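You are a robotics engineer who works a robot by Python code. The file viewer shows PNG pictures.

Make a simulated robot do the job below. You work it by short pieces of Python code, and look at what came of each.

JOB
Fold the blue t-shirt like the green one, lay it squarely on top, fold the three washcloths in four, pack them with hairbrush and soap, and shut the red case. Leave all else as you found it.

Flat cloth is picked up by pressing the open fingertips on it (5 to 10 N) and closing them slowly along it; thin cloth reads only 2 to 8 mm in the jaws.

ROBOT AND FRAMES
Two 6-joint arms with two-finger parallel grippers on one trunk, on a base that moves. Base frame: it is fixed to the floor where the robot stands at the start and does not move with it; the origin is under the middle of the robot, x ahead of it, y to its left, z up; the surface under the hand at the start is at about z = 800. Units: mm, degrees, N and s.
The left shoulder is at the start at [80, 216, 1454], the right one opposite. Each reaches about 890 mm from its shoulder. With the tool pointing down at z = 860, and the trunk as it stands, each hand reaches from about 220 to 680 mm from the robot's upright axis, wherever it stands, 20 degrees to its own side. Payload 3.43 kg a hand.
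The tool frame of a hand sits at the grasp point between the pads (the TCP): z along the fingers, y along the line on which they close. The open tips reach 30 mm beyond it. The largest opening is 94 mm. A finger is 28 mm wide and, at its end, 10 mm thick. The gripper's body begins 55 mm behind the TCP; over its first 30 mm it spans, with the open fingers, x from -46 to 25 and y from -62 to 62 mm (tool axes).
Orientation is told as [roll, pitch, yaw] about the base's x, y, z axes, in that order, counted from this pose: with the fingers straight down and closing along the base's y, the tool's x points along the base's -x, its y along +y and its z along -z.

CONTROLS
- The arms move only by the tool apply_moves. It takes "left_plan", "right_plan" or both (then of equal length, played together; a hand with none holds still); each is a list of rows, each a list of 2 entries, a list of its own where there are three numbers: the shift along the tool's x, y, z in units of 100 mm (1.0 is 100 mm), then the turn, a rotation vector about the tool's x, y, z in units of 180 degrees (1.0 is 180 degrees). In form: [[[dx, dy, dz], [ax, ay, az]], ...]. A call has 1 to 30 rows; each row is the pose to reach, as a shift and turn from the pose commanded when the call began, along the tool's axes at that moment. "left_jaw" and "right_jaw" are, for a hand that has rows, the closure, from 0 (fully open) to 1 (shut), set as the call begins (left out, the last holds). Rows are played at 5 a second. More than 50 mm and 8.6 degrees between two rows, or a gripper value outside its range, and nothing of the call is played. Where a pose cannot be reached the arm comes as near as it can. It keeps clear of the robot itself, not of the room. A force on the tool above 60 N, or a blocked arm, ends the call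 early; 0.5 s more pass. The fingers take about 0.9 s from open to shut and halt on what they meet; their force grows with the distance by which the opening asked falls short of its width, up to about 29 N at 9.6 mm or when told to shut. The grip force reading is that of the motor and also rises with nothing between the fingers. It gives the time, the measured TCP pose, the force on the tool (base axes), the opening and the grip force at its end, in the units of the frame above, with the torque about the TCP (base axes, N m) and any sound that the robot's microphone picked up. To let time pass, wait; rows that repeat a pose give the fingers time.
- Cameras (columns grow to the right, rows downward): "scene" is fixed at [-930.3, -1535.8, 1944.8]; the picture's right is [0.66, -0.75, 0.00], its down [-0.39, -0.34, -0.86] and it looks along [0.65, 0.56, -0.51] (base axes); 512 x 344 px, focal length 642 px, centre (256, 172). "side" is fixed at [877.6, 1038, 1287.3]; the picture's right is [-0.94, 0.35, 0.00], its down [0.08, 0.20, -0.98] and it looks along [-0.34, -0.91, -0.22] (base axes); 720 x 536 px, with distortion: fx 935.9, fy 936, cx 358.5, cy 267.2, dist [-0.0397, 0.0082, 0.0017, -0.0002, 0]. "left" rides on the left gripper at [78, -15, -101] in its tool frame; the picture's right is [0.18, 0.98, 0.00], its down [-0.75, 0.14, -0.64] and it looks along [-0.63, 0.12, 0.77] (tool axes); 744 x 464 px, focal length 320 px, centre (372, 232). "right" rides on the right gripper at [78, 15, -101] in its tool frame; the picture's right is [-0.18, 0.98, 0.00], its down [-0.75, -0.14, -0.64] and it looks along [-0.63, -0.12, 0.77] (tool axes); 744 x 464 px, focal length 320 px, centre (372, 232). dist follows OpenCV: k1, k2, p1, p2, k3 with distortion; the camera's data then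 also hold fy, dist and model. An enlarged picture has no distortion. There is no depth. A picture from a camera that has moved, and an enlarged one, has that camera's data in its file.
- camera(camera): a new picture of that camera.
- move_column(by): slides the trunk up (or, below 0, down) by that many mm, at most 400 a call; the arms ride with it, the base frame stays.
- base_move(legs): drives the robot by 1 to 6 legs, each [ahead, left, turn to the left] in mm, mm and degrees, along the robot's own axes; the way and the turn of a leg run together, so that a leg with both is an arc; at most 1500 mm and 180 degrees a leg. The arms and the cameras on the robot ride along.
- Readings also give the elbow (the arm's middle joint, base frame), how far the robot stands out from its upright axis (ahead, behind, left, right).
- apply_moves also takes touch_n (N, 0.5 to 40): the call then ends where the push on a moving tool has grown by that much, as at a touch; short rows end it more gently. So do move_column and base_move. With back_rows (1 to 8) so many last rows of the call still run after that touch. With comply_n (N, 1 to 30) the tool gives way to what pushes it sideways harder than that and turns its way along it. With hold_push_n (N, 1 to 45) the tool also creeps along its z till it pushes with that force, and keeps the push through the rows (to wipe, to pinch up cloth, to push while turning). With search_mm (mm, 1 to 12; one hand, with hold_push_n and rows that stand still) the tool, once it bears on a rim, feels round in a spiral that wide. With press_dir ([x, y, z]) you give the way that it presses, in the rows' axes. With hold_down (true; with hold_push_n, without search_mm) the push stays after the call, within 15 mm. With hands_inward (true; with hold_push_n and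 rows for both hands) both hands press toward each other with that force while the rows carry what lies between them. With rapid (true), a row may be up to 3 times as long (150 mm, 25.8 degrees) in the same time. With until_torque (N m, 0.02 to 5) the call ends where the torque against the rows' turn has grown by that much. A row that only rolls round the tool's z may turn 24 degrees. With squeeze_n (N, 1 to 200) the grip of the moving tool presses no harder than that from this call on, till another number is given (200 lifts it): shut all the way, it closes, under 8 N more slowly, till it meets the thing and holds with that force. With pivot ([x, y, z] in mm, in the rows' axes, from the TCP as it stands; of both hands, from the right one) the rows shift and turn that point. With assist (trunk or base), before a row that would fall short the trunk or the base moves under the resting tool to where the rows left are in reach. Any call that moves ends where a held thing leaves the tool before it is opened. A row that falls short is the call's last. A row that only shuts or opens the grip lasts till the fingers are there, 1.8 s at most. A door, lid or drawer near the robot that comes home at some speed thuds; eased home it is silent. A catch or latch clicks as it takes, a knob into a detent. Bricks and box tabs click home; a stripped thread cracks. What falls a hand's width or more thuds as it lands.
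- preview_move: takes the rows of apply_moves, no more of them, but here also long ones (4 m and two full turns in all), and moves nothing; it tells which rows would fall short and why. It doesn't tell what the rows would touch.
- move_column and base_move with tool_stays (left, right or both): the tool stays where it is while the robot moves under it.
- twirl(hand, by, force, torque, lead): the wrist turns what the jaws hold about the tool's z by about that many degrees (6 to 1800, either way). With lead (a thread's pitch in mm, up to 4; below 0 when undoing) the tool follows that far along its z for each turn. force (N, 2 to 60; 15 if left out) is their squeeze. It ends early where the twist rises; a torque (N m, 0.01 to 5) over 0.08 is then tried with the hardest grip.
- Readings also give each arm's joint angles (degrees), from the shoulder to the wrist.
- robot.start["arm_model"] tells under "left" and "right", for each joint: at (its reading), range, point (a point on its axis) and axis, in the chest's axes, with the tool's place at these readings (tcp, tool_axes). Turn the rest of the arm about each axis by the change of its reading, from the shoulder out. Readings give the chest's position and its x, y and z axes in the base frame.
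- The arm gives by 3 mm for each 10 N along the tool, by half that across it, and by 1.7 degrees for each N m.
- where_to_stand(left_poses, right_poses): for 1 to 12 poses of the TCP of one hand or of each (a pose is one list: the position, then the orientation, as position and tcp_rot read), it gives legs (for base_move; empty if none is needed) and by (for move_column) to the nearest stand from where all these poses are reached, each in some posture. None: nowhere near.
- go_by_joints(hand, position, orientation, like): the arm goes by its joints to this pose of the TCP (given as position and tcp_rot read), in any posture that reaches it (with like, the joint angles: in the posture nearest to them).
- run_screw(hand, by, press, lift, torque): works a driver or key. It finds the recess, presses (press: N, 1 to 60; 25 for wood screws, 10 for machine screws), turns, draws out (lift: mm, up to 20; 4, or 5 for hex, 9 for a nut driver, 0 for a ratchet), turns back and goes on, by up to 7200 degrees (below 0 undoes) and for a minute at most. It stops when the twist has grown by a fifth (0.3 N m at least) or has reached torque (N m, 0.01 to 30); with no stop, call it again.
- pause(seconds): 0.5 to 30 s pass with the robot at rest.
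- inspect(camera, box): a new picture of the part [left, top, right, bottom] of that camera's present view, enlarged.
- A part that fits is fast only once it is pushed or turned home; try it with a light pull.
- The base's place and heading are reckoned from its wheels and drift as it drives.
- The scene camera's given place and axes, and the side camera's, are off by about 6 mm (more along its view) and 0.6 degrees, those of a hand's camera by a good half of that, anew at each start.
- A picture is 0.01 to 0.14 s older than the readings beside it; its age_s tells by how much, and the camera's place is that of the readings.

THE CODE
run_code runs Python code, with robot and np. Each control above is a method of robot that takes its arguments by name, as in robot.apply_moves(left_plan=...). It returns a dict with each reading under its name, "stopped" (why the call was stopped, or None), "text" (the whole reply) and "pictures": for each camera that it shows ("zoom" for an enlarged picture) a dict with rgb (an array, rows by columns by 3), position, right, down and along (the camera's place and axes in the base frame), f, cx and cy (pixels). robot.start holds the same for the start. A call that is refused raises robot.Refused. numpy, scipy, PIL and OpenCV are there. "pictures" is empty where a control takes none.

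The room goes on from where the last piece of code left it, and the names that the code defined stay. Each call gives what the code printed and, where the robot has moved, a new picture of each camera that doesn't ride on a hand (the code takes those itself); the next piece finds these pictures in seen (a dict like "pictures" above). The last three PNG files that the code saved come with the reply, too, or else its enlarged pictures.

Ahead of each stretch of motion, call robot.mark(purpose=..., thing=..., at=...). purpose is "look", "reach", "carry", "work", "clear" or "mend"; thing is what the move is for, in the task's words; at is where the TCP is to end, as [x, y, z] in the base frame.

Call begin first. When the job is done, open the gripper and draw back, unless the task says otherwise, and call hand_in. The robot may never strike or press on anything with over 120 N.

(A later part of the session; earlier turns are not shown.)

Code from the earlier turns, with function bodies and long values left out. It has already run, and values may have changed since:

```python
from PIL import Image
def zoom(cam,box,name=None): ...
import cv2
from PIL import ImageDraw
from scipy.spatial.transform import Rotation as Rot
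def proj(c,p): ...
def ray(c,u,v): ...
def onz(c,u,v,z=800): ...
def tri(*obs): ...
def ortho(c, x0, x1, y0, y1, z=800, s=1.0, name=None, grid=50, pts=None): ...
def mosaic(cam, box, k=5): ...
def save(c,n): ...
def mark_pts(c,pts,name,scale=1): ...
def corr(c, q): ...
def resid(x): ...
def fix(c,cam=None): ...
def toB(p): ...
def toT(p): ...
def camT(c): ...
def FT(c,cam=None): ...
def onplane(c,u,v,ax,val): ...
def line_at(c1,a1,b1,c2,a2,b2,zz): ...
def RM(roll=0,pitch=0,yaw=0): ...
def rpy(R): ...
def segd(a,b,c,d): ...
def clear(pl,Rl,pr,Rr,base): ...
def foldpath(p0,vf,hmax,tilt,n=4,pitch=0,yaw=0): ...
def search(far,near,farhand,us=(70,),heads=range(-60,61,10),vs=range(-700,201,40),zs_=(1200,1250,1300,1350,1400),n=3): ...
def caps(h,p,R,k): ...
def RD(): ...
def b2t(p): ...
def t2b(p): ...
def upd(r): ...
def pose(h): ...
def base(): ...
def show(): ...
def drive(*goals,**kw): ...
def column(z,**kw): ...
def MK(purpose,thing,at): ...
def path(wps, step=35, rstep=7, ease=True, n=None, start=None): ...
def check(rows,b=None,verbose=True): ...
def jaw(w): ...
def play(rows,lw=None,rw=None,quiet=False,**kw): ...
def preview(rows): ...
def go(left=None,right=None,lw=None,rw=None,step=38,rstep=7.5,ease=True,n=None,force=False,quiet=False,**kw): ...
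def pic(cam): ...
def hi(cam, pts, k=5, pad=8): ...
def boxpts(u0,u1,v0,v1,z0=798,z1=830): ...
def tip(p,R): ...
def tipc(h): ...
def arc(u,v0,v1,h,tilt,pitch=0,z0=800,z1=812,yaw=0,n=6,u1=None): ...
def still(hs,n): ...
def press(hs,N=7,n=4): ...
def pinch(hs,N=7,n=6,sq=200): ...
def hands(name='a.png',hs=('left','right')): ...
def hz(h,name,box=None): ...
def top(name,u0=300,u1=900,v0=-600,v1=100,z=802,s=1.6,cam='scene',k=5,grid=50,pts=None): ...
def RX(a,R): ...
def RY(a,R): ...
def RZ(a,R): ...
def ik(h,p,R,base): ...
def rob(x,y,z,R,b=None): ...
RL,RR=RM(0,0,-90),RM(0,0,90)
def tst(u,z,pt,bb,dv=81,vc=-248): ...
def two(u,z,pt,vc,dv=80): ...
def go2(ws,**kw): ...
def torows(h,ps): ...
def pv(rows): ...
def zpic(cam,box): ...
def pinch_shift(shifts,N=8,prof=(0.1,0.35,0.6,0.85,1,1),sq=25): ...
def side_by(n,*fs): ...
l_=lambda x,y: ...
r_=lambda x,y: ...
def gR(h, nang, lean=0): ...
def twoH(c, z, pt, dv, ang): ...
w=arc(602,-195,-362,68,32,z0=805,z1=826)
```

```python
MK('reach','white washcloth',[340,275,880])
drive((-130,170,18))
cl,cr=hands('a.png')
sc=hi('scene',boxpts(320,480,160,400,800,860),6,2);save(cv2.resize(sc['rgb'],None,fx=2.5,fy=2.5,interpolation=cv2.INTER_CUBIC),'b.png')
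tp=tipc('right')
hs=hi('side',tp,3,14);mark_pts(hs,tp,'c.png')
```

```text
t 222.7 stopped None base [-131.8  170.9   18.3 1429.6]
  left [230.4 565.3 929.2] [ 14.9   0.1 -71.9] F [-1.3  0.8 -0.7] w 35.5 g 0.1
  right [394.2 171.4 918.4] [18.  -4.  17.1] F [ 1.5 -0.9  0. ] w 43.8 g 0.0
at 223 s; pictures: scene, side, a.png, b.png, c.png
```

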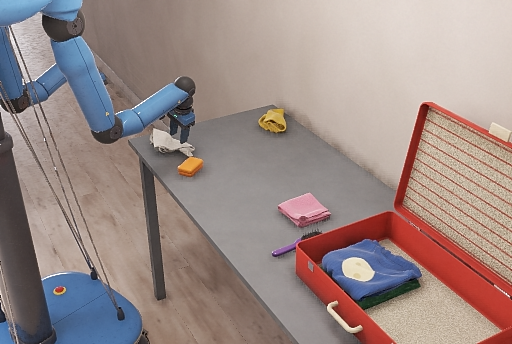

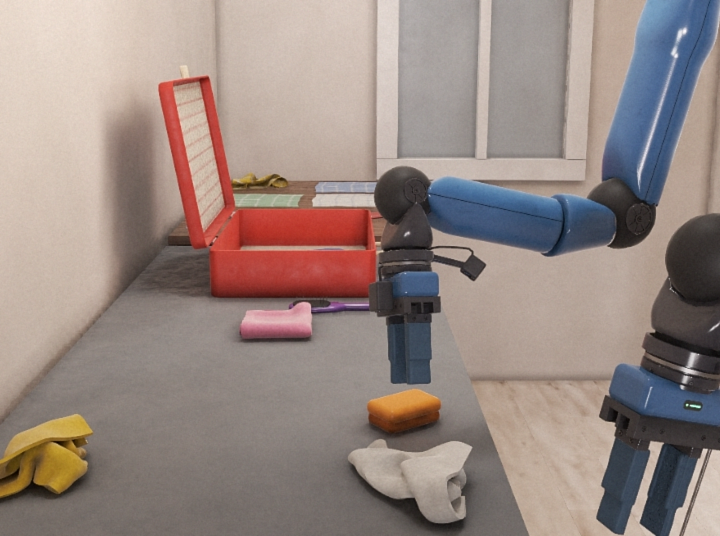

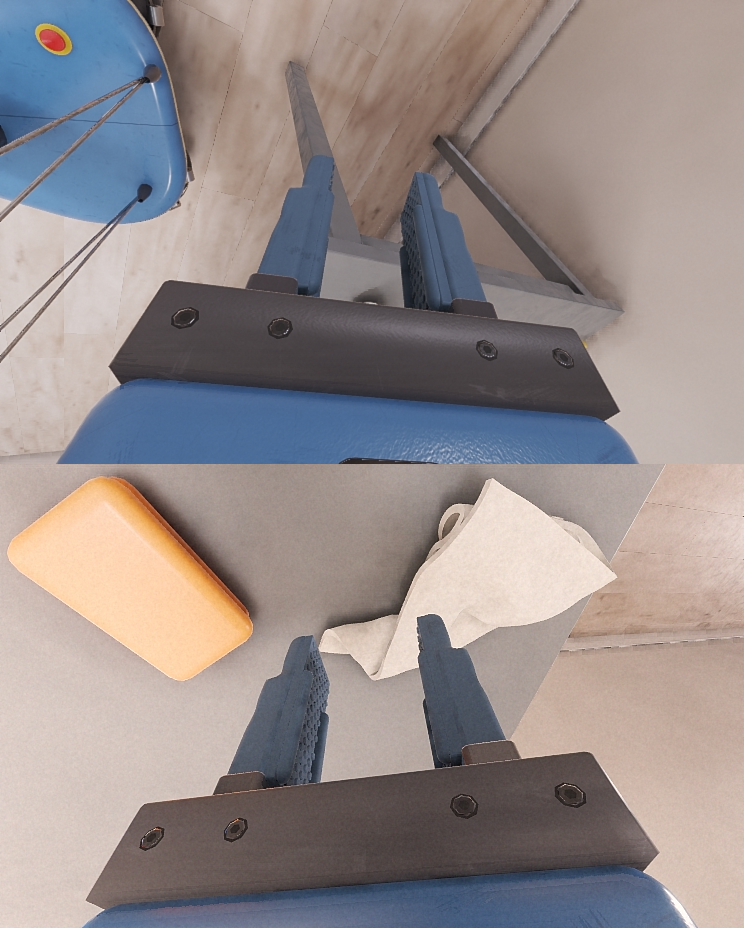

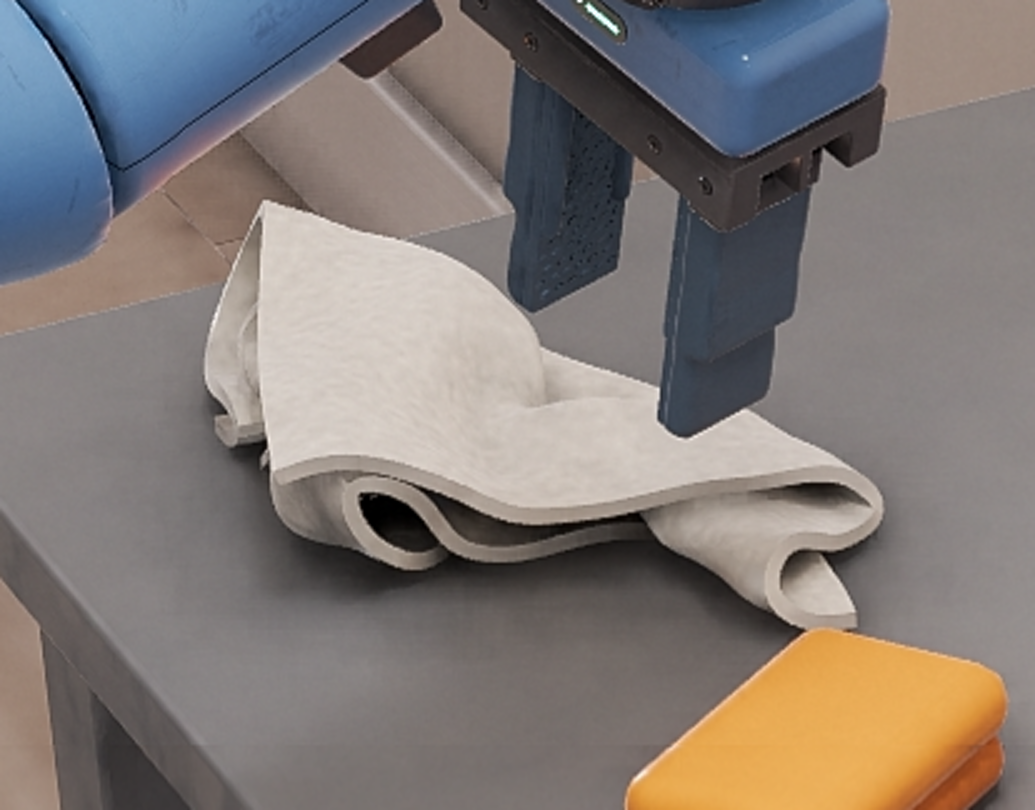

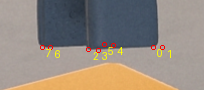

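```python
s1=hi('side',boxpts(330,520,150,400,800,860),5,4)
S=lambda x,y:(sc,x/2.5,y/2.5)
W1=tri((s1,877,270),S(277,476))[0];print(W1,tri((s1,877,270),(cr,493,15)),tri(S(277,476),(cr,493,15)))
print('ridge',tri(S(266,203),(cr,616,112)),'W2',tri((s1,840,518),S(217,418)))
Rw=gR('right',-7,50);zt=Rw[:,2]
MK('reach','white washcloth',[327,273,860])
pg=np.array([350,271,842.])
rows=path({'right':[tip([335,215,915],RZ(-40,RY(-22,RR))),tip(pg-zt*55,Rw)]},step=30)
check(rows)
if pv(rows):
    play(rows,rw=32)
    cr=pic('right');mark_pts(cr,[W1,pg],'a.png',1.5)
    s=hi('side',boxpts(280,420,240,300,810,900),4,4);mark_pts(s,tipc('right')+[W1,pg],'b.png')
    s=hi('scene',boxpts(280,420,240,300,810,900),6,4);mark_pts(s,tipc('right')+[W1,pg],'c.png',3)
```

```text
[327.1 253.8 838.4] (array([326.8, 256.7, 839.5]), [0.2, 0.2]) (array([327.7, 257.9, 836.8]), [1.2, 1.2])
ridge (array([370.2, 366.7, 854.2]), [0.1, 0.1]) W2 (array([342.6, 334. , 814.9]), [2.1, 2.1])
rows 15 clear 124 reach 519 elbow z 1066 bad [] 
every row is in reach
t 226.9 stopped None base [-131.8  170.9   18.3 1429.6]
  left [230.9 564.7 929.3] [ 14.9   0.1 -71.9] F [-0.8  1.2 -0.6] w 35.5 g 0.0
  right [286.  277.8 896.9] [-50.   -0.1  83.2] F [-1.7  0.1 -0.5] w 31.8 g 0.0
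at 227 s; pictures: scene, side, a.png, b.png, c.png
```

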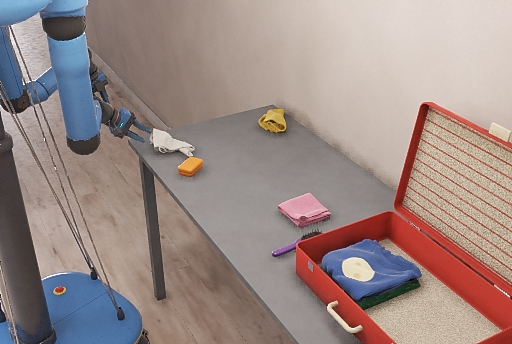

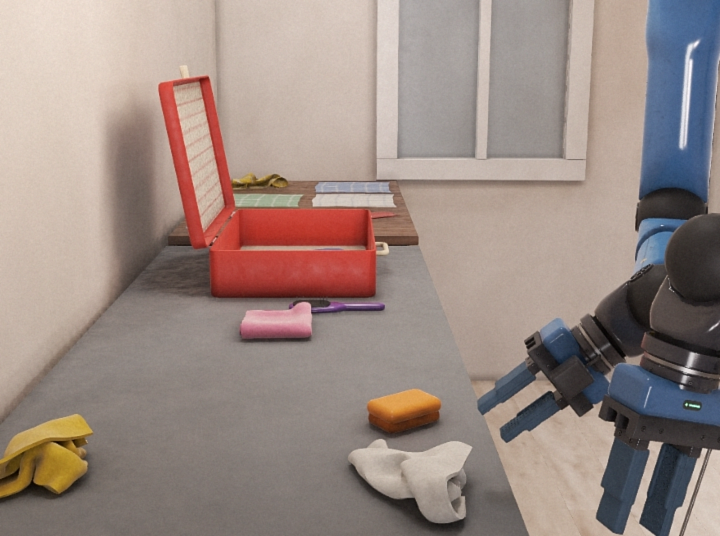

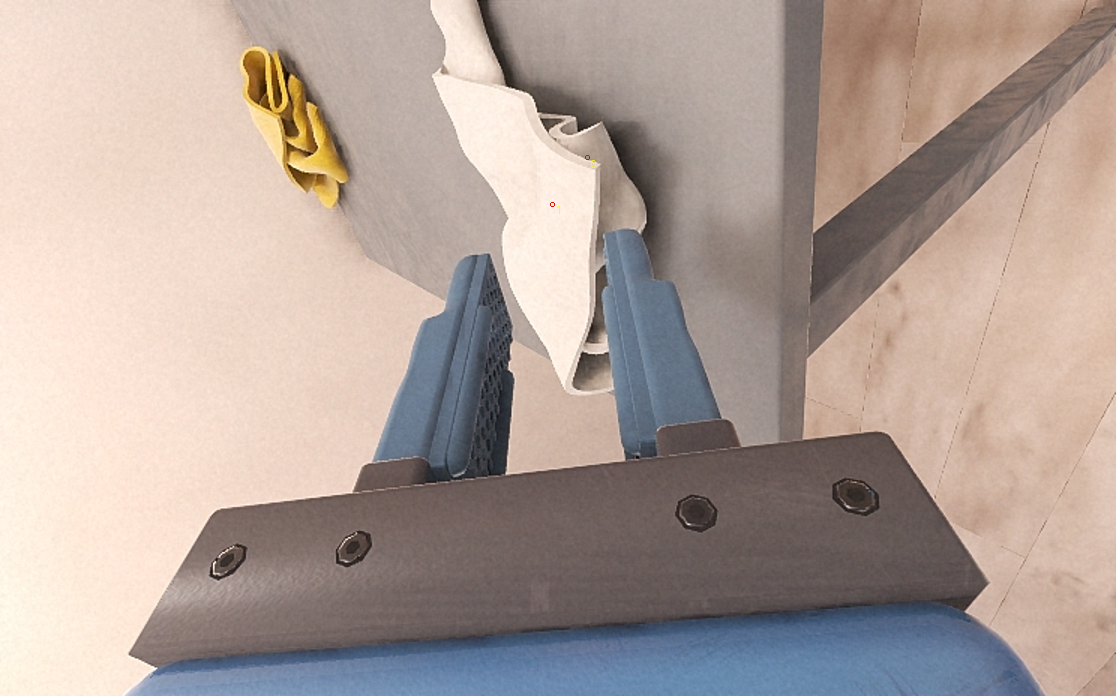

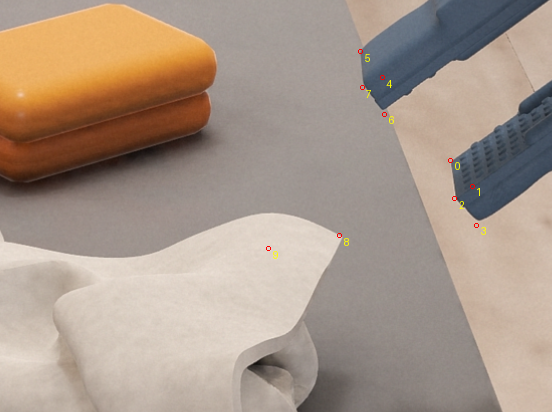

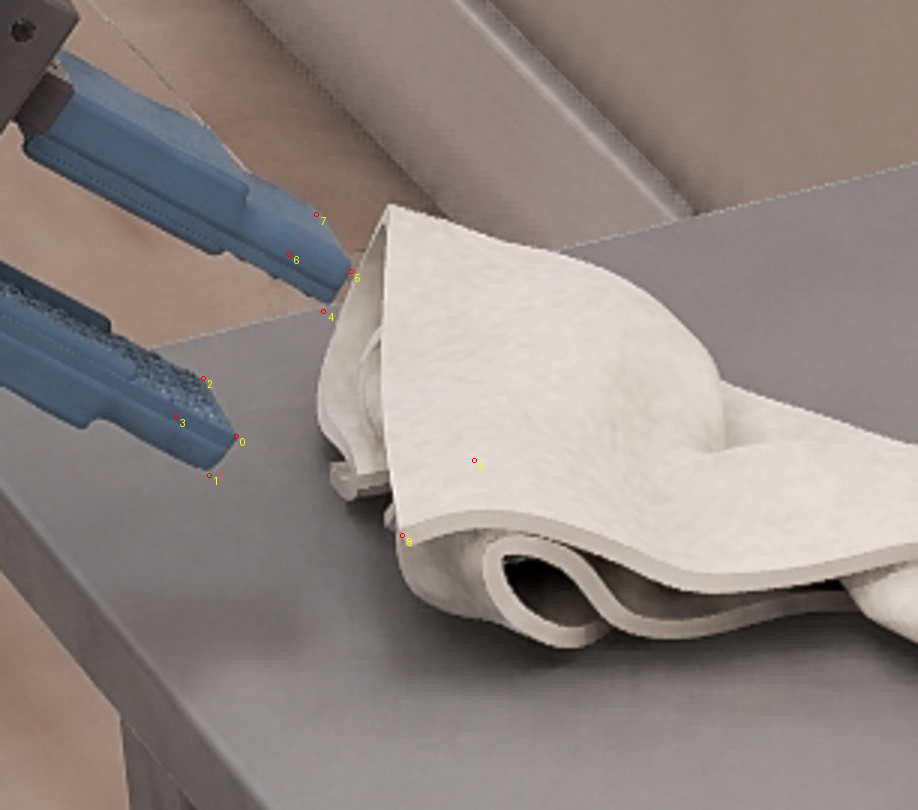

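```python
Rw=gR('right',-18,60)
go(right=[tip([329,271,844],Rw),tip([355,263,845],Rw)],step=14)
s=hi('scene',boxpts(280,420,240,300,810,900),6,4);mark_pts(s,[],'c.png',3)
play(still(['right'],1),rw=0)
cr=pic('right');save(cr,'a.png')
s=hi('scene',boxpts(280,420,240,300,810,900),6,4);mark_pts(s,[],'b.png',3)
```

```text
rows 6 clear 124 reach 594 elbow z 1066 bad [] 
t 228.7 stopped None base [-131.8  170.9   18.3 1429.6]
  left [230.8 564.8 929.3] [ 14.9   0.1 -71.9] F [-0.8  1.3 -0.5] w 35.5 g 0.0
  right [330.  271.2 859.7] [-59.9   0.1  71.8] F [-2.2 -0.4 -0.3] w 31.8 g 0.1
t 229.6 stopped None base [-131.8  170.9   18.3 1429.6]
  left [230.9 564.7 929.3] [ 14.9   0.1 -71.9] F [-0.8  1.3 -0.5] w 35.5 g 0.0
  right [329.8 270.6 859.9] [-59.9   0.2  71.9] F [-1.9 -0.6 -0.1] w 3.8 g 28.8
at 230 s; pictures: scene, side, c.png, a.png, b.png
```

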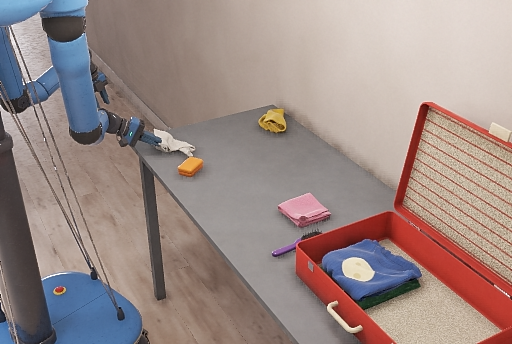

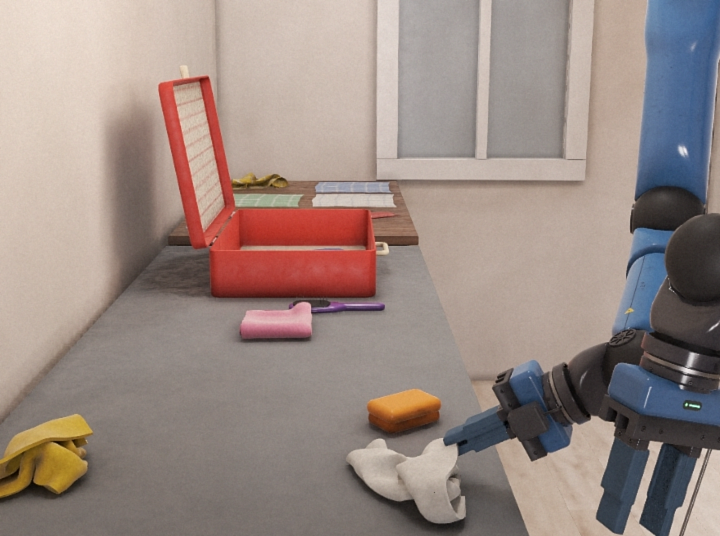

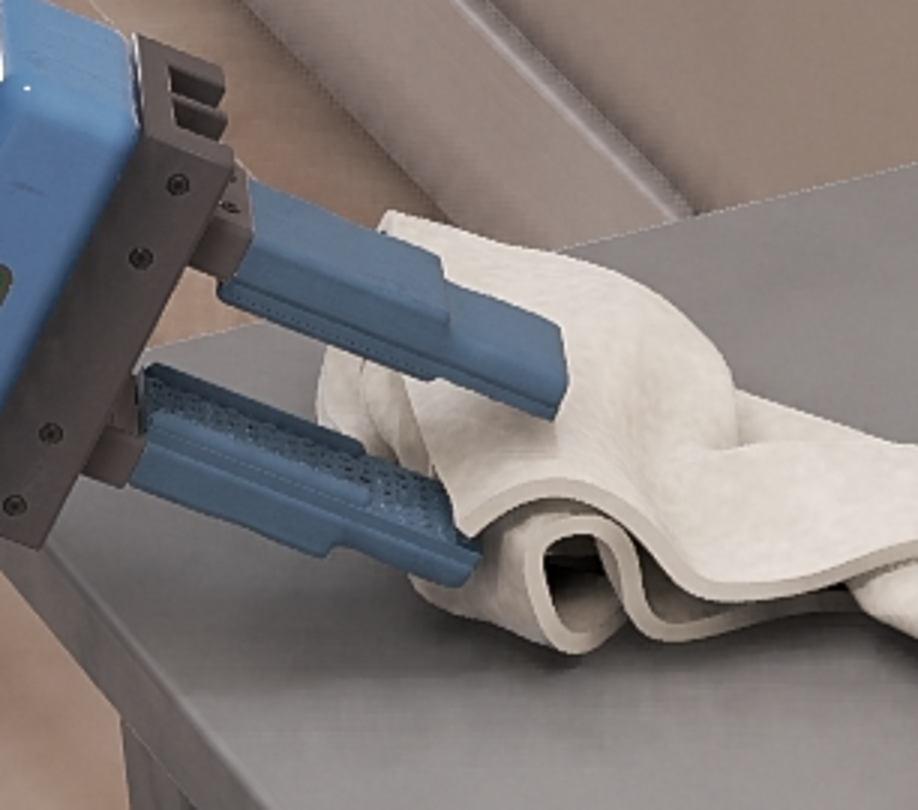

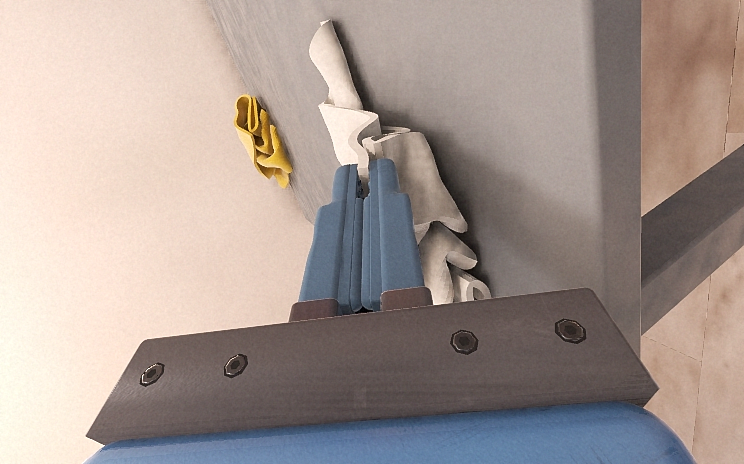

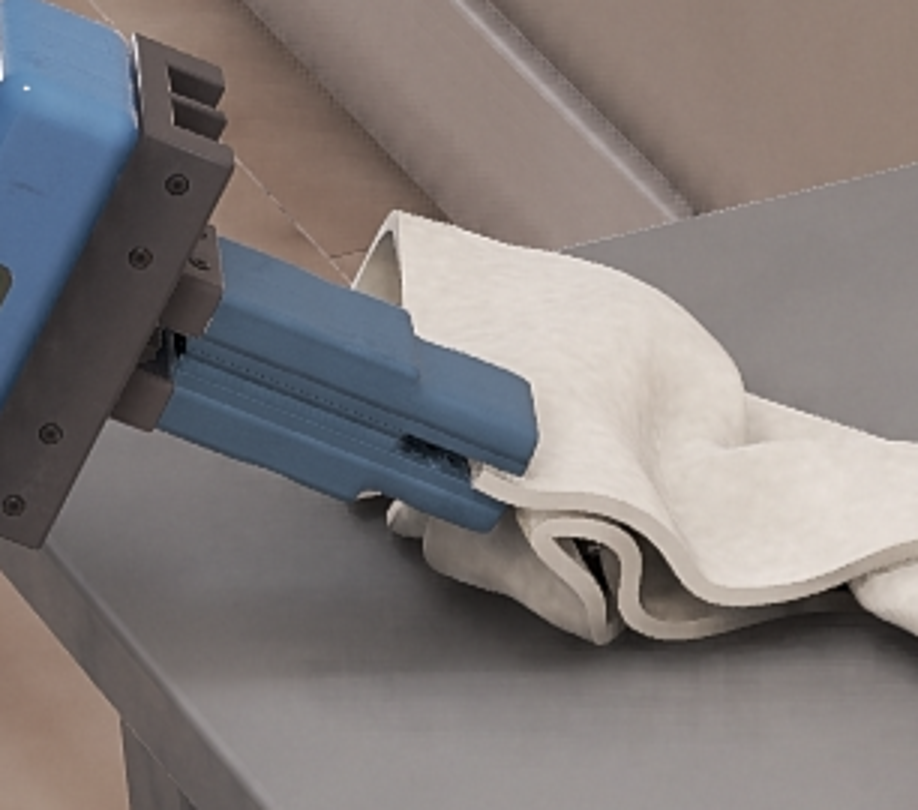

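```python
MK('work','white washcloth',[410,240,1190])
go(right=[tip([375,265,910],gR('right',-10,55)),tip([420,260,1040],gR('right',5,50)),tip([440,250,1175],gR('right',15,50))],step=32)
cl,cr=hands('a.png')
sd=hi('side',boxpts(350,550,200,380,820,1190),2.2);save(sd,'b.png')
sc=hi('scene',boxpts(370,530,180,380,820,1190),6);save(sc,'c.png')
```

```text
rows 12 clear 141 reach 577 elbow z 1067 bad [] 
t 233.2 stopped None base [-131.8  170.9   18.3 1429.6]
  left [230.9 564.8 929.3] [ 14.9   0.1 -71.9] F [-0.8  1.1 -0.5] w 35.5 g 0.0
  right [ 417.   243.8 1194. ] [-49.9  -0.1 104.8] F [-0.3 -1.6 -1. ] w 3.4 g 29.1
at 234 s; pictures: scene, side, a.png, b.png, c.png
```

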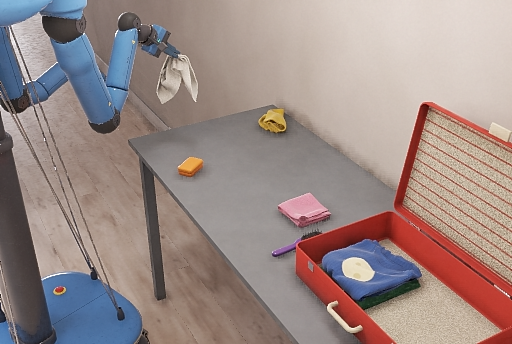

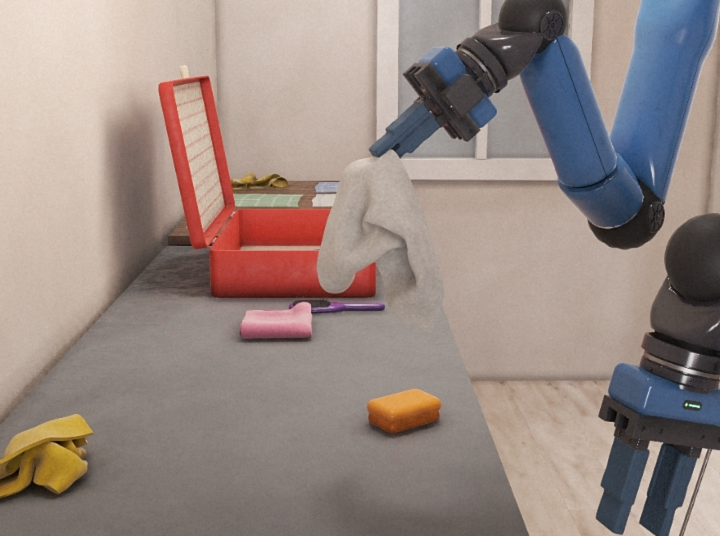

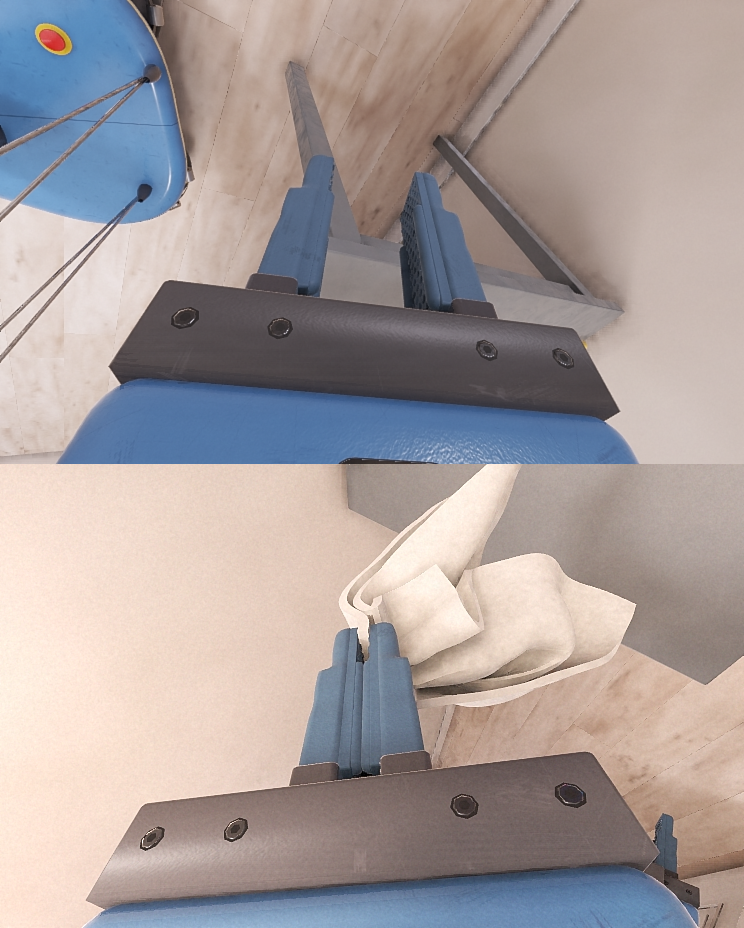

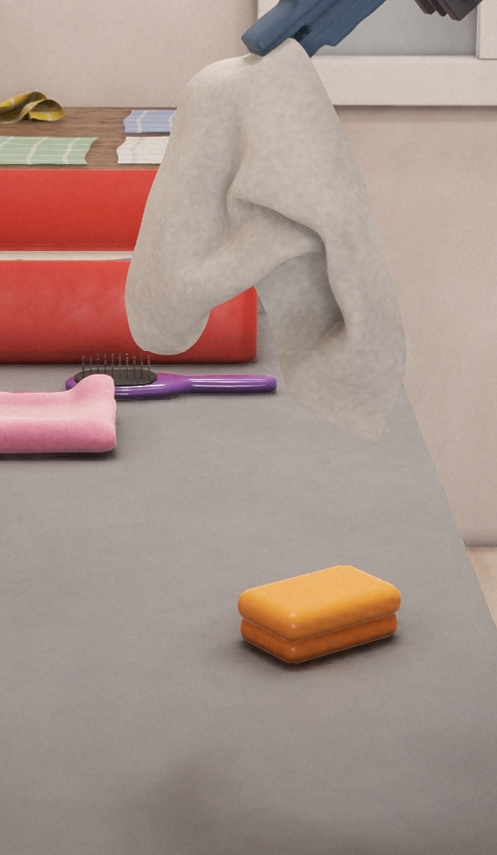

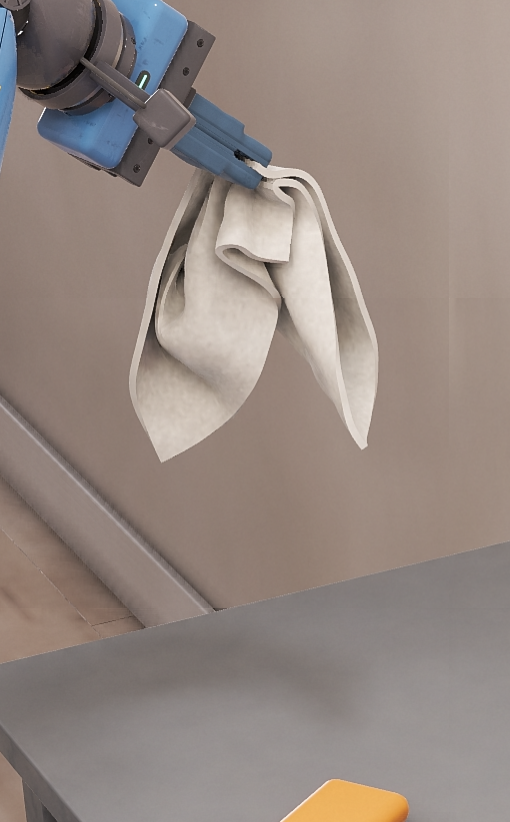

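```python
save(hz('right',None,[300,90,480,202]),'a.png')
p=pose('right')[0]
s=hi('scene',boxpts(400,480,220,290,1110,1200),6,0);save(cv2.resize(s['rgb'],None,fx=3.5,fy=3.5,interpolation=cv2.INTER_CUBIC),'b.png')
W2=tri((sc,162,461),(sd,381,442),(cr,636,140));print('W2',W2)
print('W4',tri((sc,366,448),(sd,165,354)))
```

```text
W2 (array([379. , 282.9, 987. ]), [3.1, 0.9, 3.5])
W4 (array([ 485. ,  199.4, 1007.8]), [4.5, 4.5])
at 234 s; pictures: a.png, b.png
```

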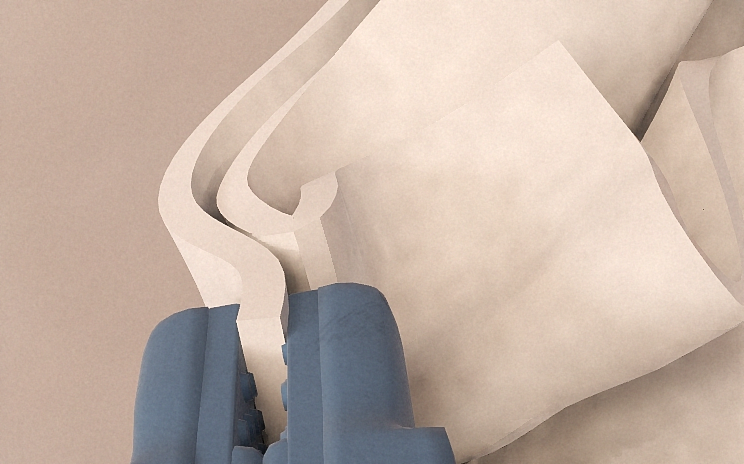

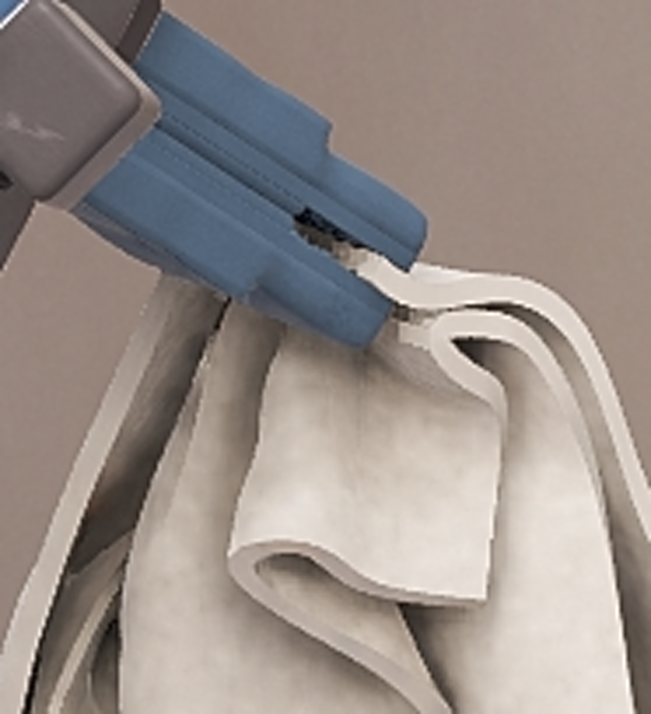

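```python
def zoomon(cam,p,half=55,k=6):
    # enlarged picture centred on point p, about 2*half mm wide, scaled to 700 px
    c=pic(cam);c.pop('dist',None);u,v=proj(c,np.array(p,float));r=c['f']*half/np.linalg.norm(c['position']-p)
    H,W=c['rgb'].shape[:2];rx=max(r,r*W/H);ry=rx*H/W
    x0=np.clip(u-rx,0,W-2*rx);y0=np.clip(v-ry,0,H-2*ry)
    z=zpic(cam,[x0,y0,x0+2*rx,y0+2*ry]);s=460/z['rgb'].shape[0]
    z['rgb']=cv2.resize(z['rgb'],None,fx=s,fy=s,interpolation=cv2.INTER_CUBIC)
    for q in('f','cx','cy'): z[q]*=s
    return z
class Sheet:
    # several pictures side by side; call with sheet pixels to get an observation
    def __init__(s,cs,name,pts=(),gamma=1.0):
        s.cs=cs;s.off=[];ims=[];H=max(c['rgb'].shape[0] for c in cs);W=max(c['rgb'].shape[1] for c in cs)
        n=len(cs);cols=2 if n>1 else 1;rows=(n+1)//2;im=np.zeros((H*rows,W*cols,3),np.uint8)
        for i,c in enumerate(cs):
            o=(W*(i%2),H*(i//2));s.off.append(o);a=c['rgb']
            im[o[1]:o[1]+a.shape[0],o[0]:o[0]+a.shape[1]]=(255*(a/255.)**gamma).astype(np.uint8)
        s.W,s.H=W,H;I=Image.fromarray(im);D=ImageDraw.Draw(I)
        for c,o in zip(cs,s.off):
            for j,p in enumerate(pts):
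                u,v=proj(c,np.array(p,float))
                if 0<u<W and 0<v<H: D.ellipse([u+o[0]-2,v+o[1]-2,u+o[0]+2,v+o[1]+2],outline=(255,0,0));D.text((u+o[0]+4,v+o[1]),str(j),fill=(0,0,255))
        I.save(name)
    def __call__(s,x,y):
        i=int(x//s.W)+2*int(y//s.H);return (s.cs[i],x-s.off[i][0],y-s.off[i][1])
    def tri(s,*xy): return tri(*[s(*q) for q in xy])
    def curve(s,xy,poly):
        # point xy in one picture, matched against a polyline in another
        best=None
        for a,b in zip(poly,poly[1:]):
            for t in np.linspace(0,1,25):
                r=s.tri(xy,(a[0]+(b[0]-a[0])*t,a[1]+(b[1]-a[1])*t))
                if best is None or r[1][0]<best[1][0]: best=r
        return best
c0=np.array([385,283,1015.])
sh=Sheet([zoomon(c,c0,55) for c in('scene','side','right')],'a.png',gamma=1.6)
```

```text
at 234 s; pictures: a.png
```

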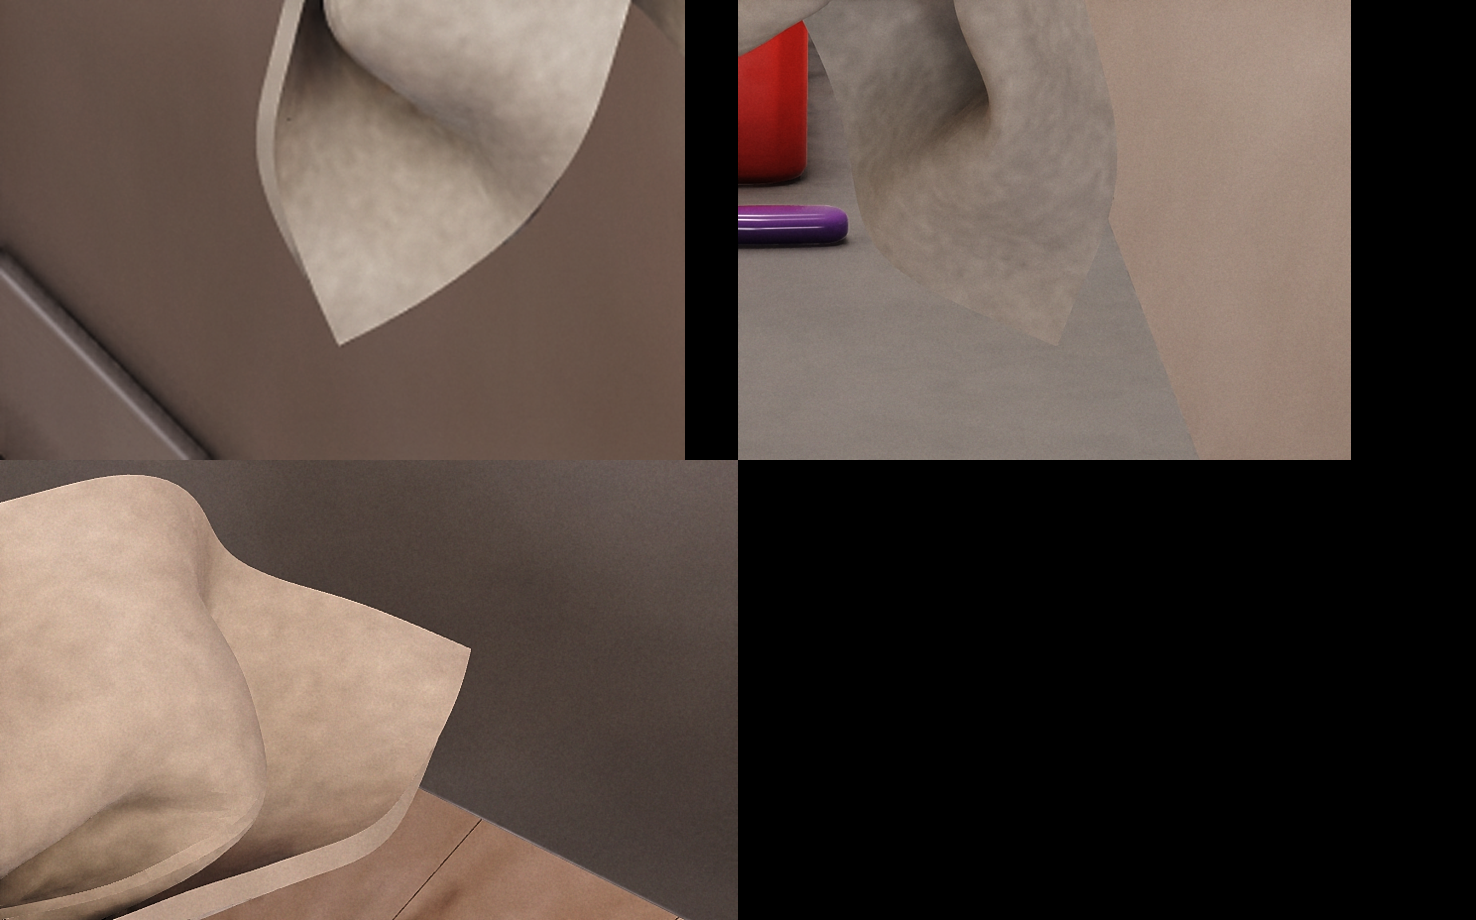

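```python
print('corner',sh.tri((340,346),(1058,346)),sh.tri((1058,346),(471,649)))
e1_side=[(1058,346),(1080,285),(1108,225),(1117,150),(1105,70),(1088,0)]
e2_side=[(1058,346),(980,312),(900,272),(865,220),(848,130)]
e1_r=[(471,649),(460,695),(437,742),(415,800),(385,840),(330,865),(200,905)]
e2_r=[(471,649),(400,618),(330,594),(260,572),(222,548)]
for q in [(305,272),(272,200),(262,130)]: print('e1',sh.curve(q,e1_side),sh.curve(q,e1_r))
for q in [(420,305),(490,255),(540,205)]: print('e2',sh.curve(q,e2_side),sh.curve(q,e2_r))
for q in e1_r[1:4]: print('e1 r',sh.curve(q,e1_side))
for q in e2_r[1:4]: print('e2 r',sh.curve(q,e2_side))
```

```text
corner (array([381.4, 282.7, 986. ]), [0.4, 0.4]) (array([379.4, 283.7, 986. ]), [1.7, 1.7])
e1 (array([ 366.3,  259. , 1017.6]), [0.0, 0.0]) (array([ 373.3,  278.3, 1008.7]), [0.0, 0.0])
e1 (array([ 369.2,  285.1, 1025.3]), [0.0, 0.0]) (array([ 368.8,  283.9, 1025.9]), [0.0, 0.0])
e1 (array([ 369.5,  288.3, 1041.8]), [0.0, 0.0]) (array([ 365.7,  277.5, 1046.6]), [0.1, 0.1])
e2 (array([401.3, 278.5, 993.9]), [0.1, 0.1]) (array([401.9, 280.8, 992.9]), [0.1, 0.1])
e2 (array([ 419.3,  277.7, 1003. ]), [0.1, 0.1]) (array([ 418.8,  276.1, 1003.8]), [0.0, 0.0])
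e2 (array([ 428.3,  265.7, 1018.4]), [0.0, 0.0]) (array([ 424.2,  266.5, 1018.1]), [4.2, 4.2])
e1 r (array([ 372.6,  280.8, 1008.1]), [0.0, 0.0])
e1 r (array([ 368.5,  270.2, 1042.3]), [0.0, 0.0])
e1 r (array([ 367.3,  286. , 1034.8]), [1.0, 1.0])
e2 r (array([391.1, 281.5, 990.1]), [0.1, 0.1])
e2 r (array([403.7, 279.6, 995.5]), [0.2, 0.2])
e2 r (array([ 416. ,  277.9, 1001.4]), [0.1, 0.1])
at 234 s; pictures: none, as the robot has not moved
```

```python
Rg=RM(0,-100,-6);pg=np.array([398,281,1010.])
MK('reach','white washcloth',pg-30*Rg[:,2])
rows=path({'left':[tip([300,400,970],RM(0,-65,-28)),tip(pg-Rg[:,2]*48,Rg)]},step=35)
check(rows)
if pv(rows):
    play(rows,lw=30)
    sh=Sheet([zoomon('scene',pg,70),zoomon('side',pg,70),pic('left')],'a.png',pts=[pg,[380,283,986]]+tipc('left')[::2],gamma=1.3)
```

```text
rows 18 clear 165 reach 536 elbow z 1065 bad [(15, 'left', ['q5', 'q7'], array([ -28.,  -18.,   99., -168.,  -10., -170.]))] 
left hand would fall short: row 16, 17, 18 (row 16: the arm can't take that pose from this posture; short by 7.0 mm and 2.0 degrees; another posture of the arm reaches the last pose; with assist the robot looks for a place from which the rows are in reach)
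at 234 s; pictures: scene, side
```

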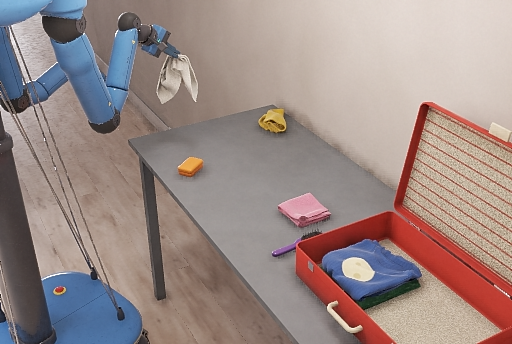

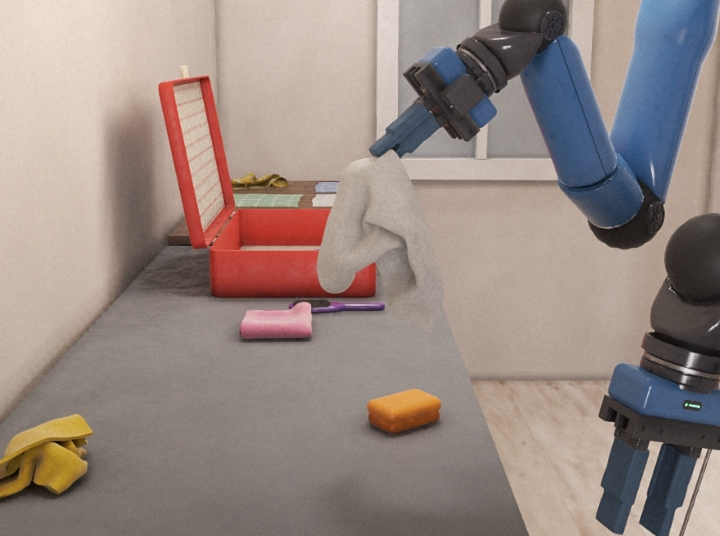

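```python
pr,Rr=pose('right');tr=pr+30*Rr[:,2]
Z=Rot.from_euler('z',-40,degrees=True).as_matrix();up=np.array([0,0,25.])
pg2=tr+Z@(pg-tr)+up;c2=tr+Z@(np.array([380,283,986.])-tr)+up;Rg=RM(0,-98,-46)
rows=path({'left':[tip([320,470,985],RM(0,-62,-55)),tip(pg2-Rg[:,2]*55,Rg)],'right':[tip(tr+up*.8,RZ(-33,Rr)),tip(tr+up,Z@Rr)]},step=35)
check(rows);print([ik('left',*r,base())['q'].tolist() for r in rows['left'][::3]])
if pv(rows):
    play(rows,lw=30)
    sh=Sheet([zoomon('scene',pg2,70),zoomon('side',pg2,70),pic('left'),zoomon('right',pg2,70)],'a.png',pts=[pg2,c2]+tipc('left')[::2],gamma=1.3)
```

```text
rows 16 clear 167 reach 570 elbow z 1067 bad [(14, 'right', ['q6'], array([  33.,   27.,  114.,  -54., -113.,   49.])), (15, 'right', ['q6'], array([  33.,   28.,  114.,  -54., -113.,   49.]))] 
[[9.0, -1.0, 110.0, -5.0, -94.0, -97.0], [16.0, 4.0, 106.0, -25.0, -101.0, -94.0], [19.0, 6.0, 100.0, -45.0, -101.0, -87.0], [18.0, 8.0, 93.0, -63.0, -96.0, -82.0], [11.0, 4.0, 88.0, -81.0, -80.0, -87.0], [-2.0, 3.0, 80.0, -102.0, -64.0, -102.0]]
every row is in reach
t 237.9 stopped None base [-131.8  170.9   18.3 1429.6]
  left [ 370.   361.  1023.3] [179.7 -82.2 134.4] F [-3.3 -2.8  0.2] w 29.5 g 0.1
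  right [ 418.4  259.6 1218.9] [-50.2   0.1  65.2] F [-0.  -1.9 -1.3] w 3.4 g 28.7
at 240 s; pictures: scene, side, a.png
```

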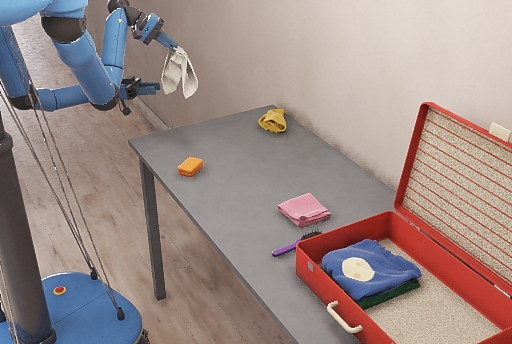

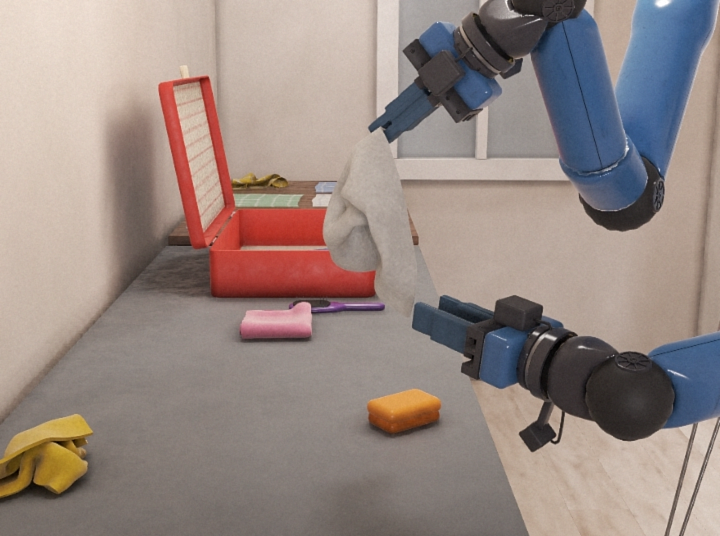

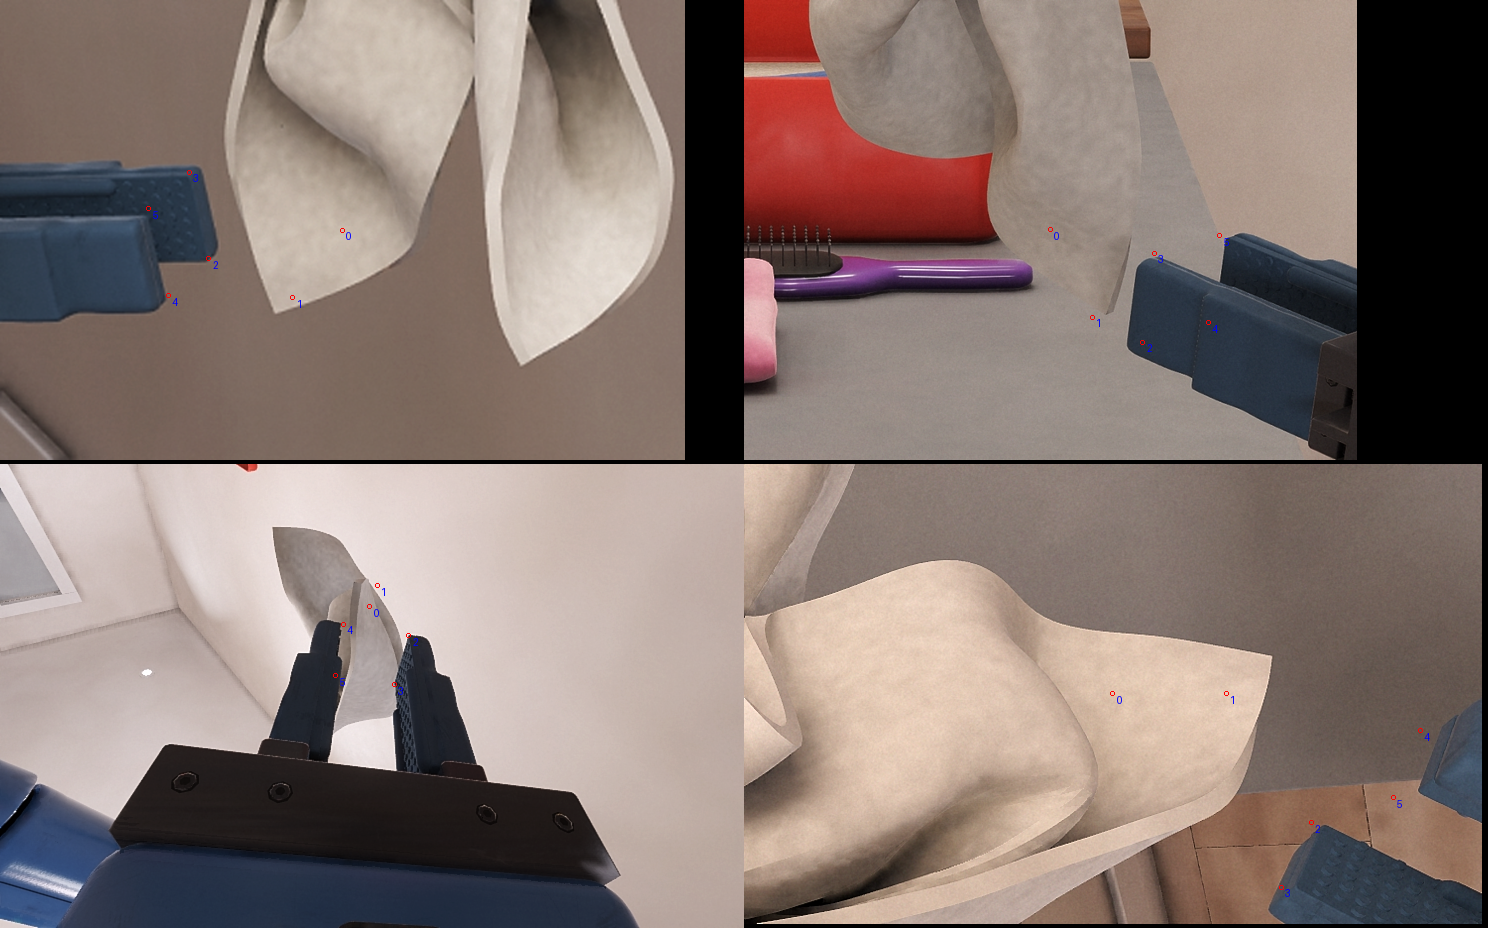

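```python
c3,e=sh.tri((275,314),(1110,315),(360,579),(1272,656));print(c3,e,c2.round(1),(Rg.T@(c3-c2)).round(1))
pg3=pg2+(c3-c2)
go(left=[tip(pg3-Rg[:,2]*38,Rg),tip(pg3,Rg)],step=16,force=True)
play(still(['left'],1),lw=0)
sh=Sheet([zoomon('scene',pg2,70),zoomon('side',pg2,70),pic('left'),zoomon('right',pg2,70)],'a.png',gamma=1.3)
```

```text
[ 407.7  307.1 1009.2] [0.9, 1.9, 0.7, 1.8] [ 415.2  313.2 1011. ] [ 1.7 -9.7 -1.1]
rows 5 clear 140 reach 578 elbow z 1070 bad [] 
t 241.3 stopped None base [-131.8  170.9   18.3 1429.6]
  left [ 399.2  315.  1028.9] [178.6 -81.8 135.4] F [-5.  -1.6  0.5] w 29.5 g 0.0
  right [ 418.3  259.6 1219.1] [-50.2   0.1  65.2] F [-0.1 -1.8 -1.5] w 3.4 g 29.0
t 242.1 stopped None base [-131.8  170.9   18.3 1429.6]
  left [ 398.7  314.8 1029. ] [178.6 -81.8 135.4] F [-4.8 -2.4  0.4] w 2.5 g 29.1
  right [ 418.3  259.6 1219. ] [-50.2   0.1  65.2] F [-0.1 -2.  -1.2] w 3.4 g 29.1
at 243 s; pictures: scene, side, a.png
```

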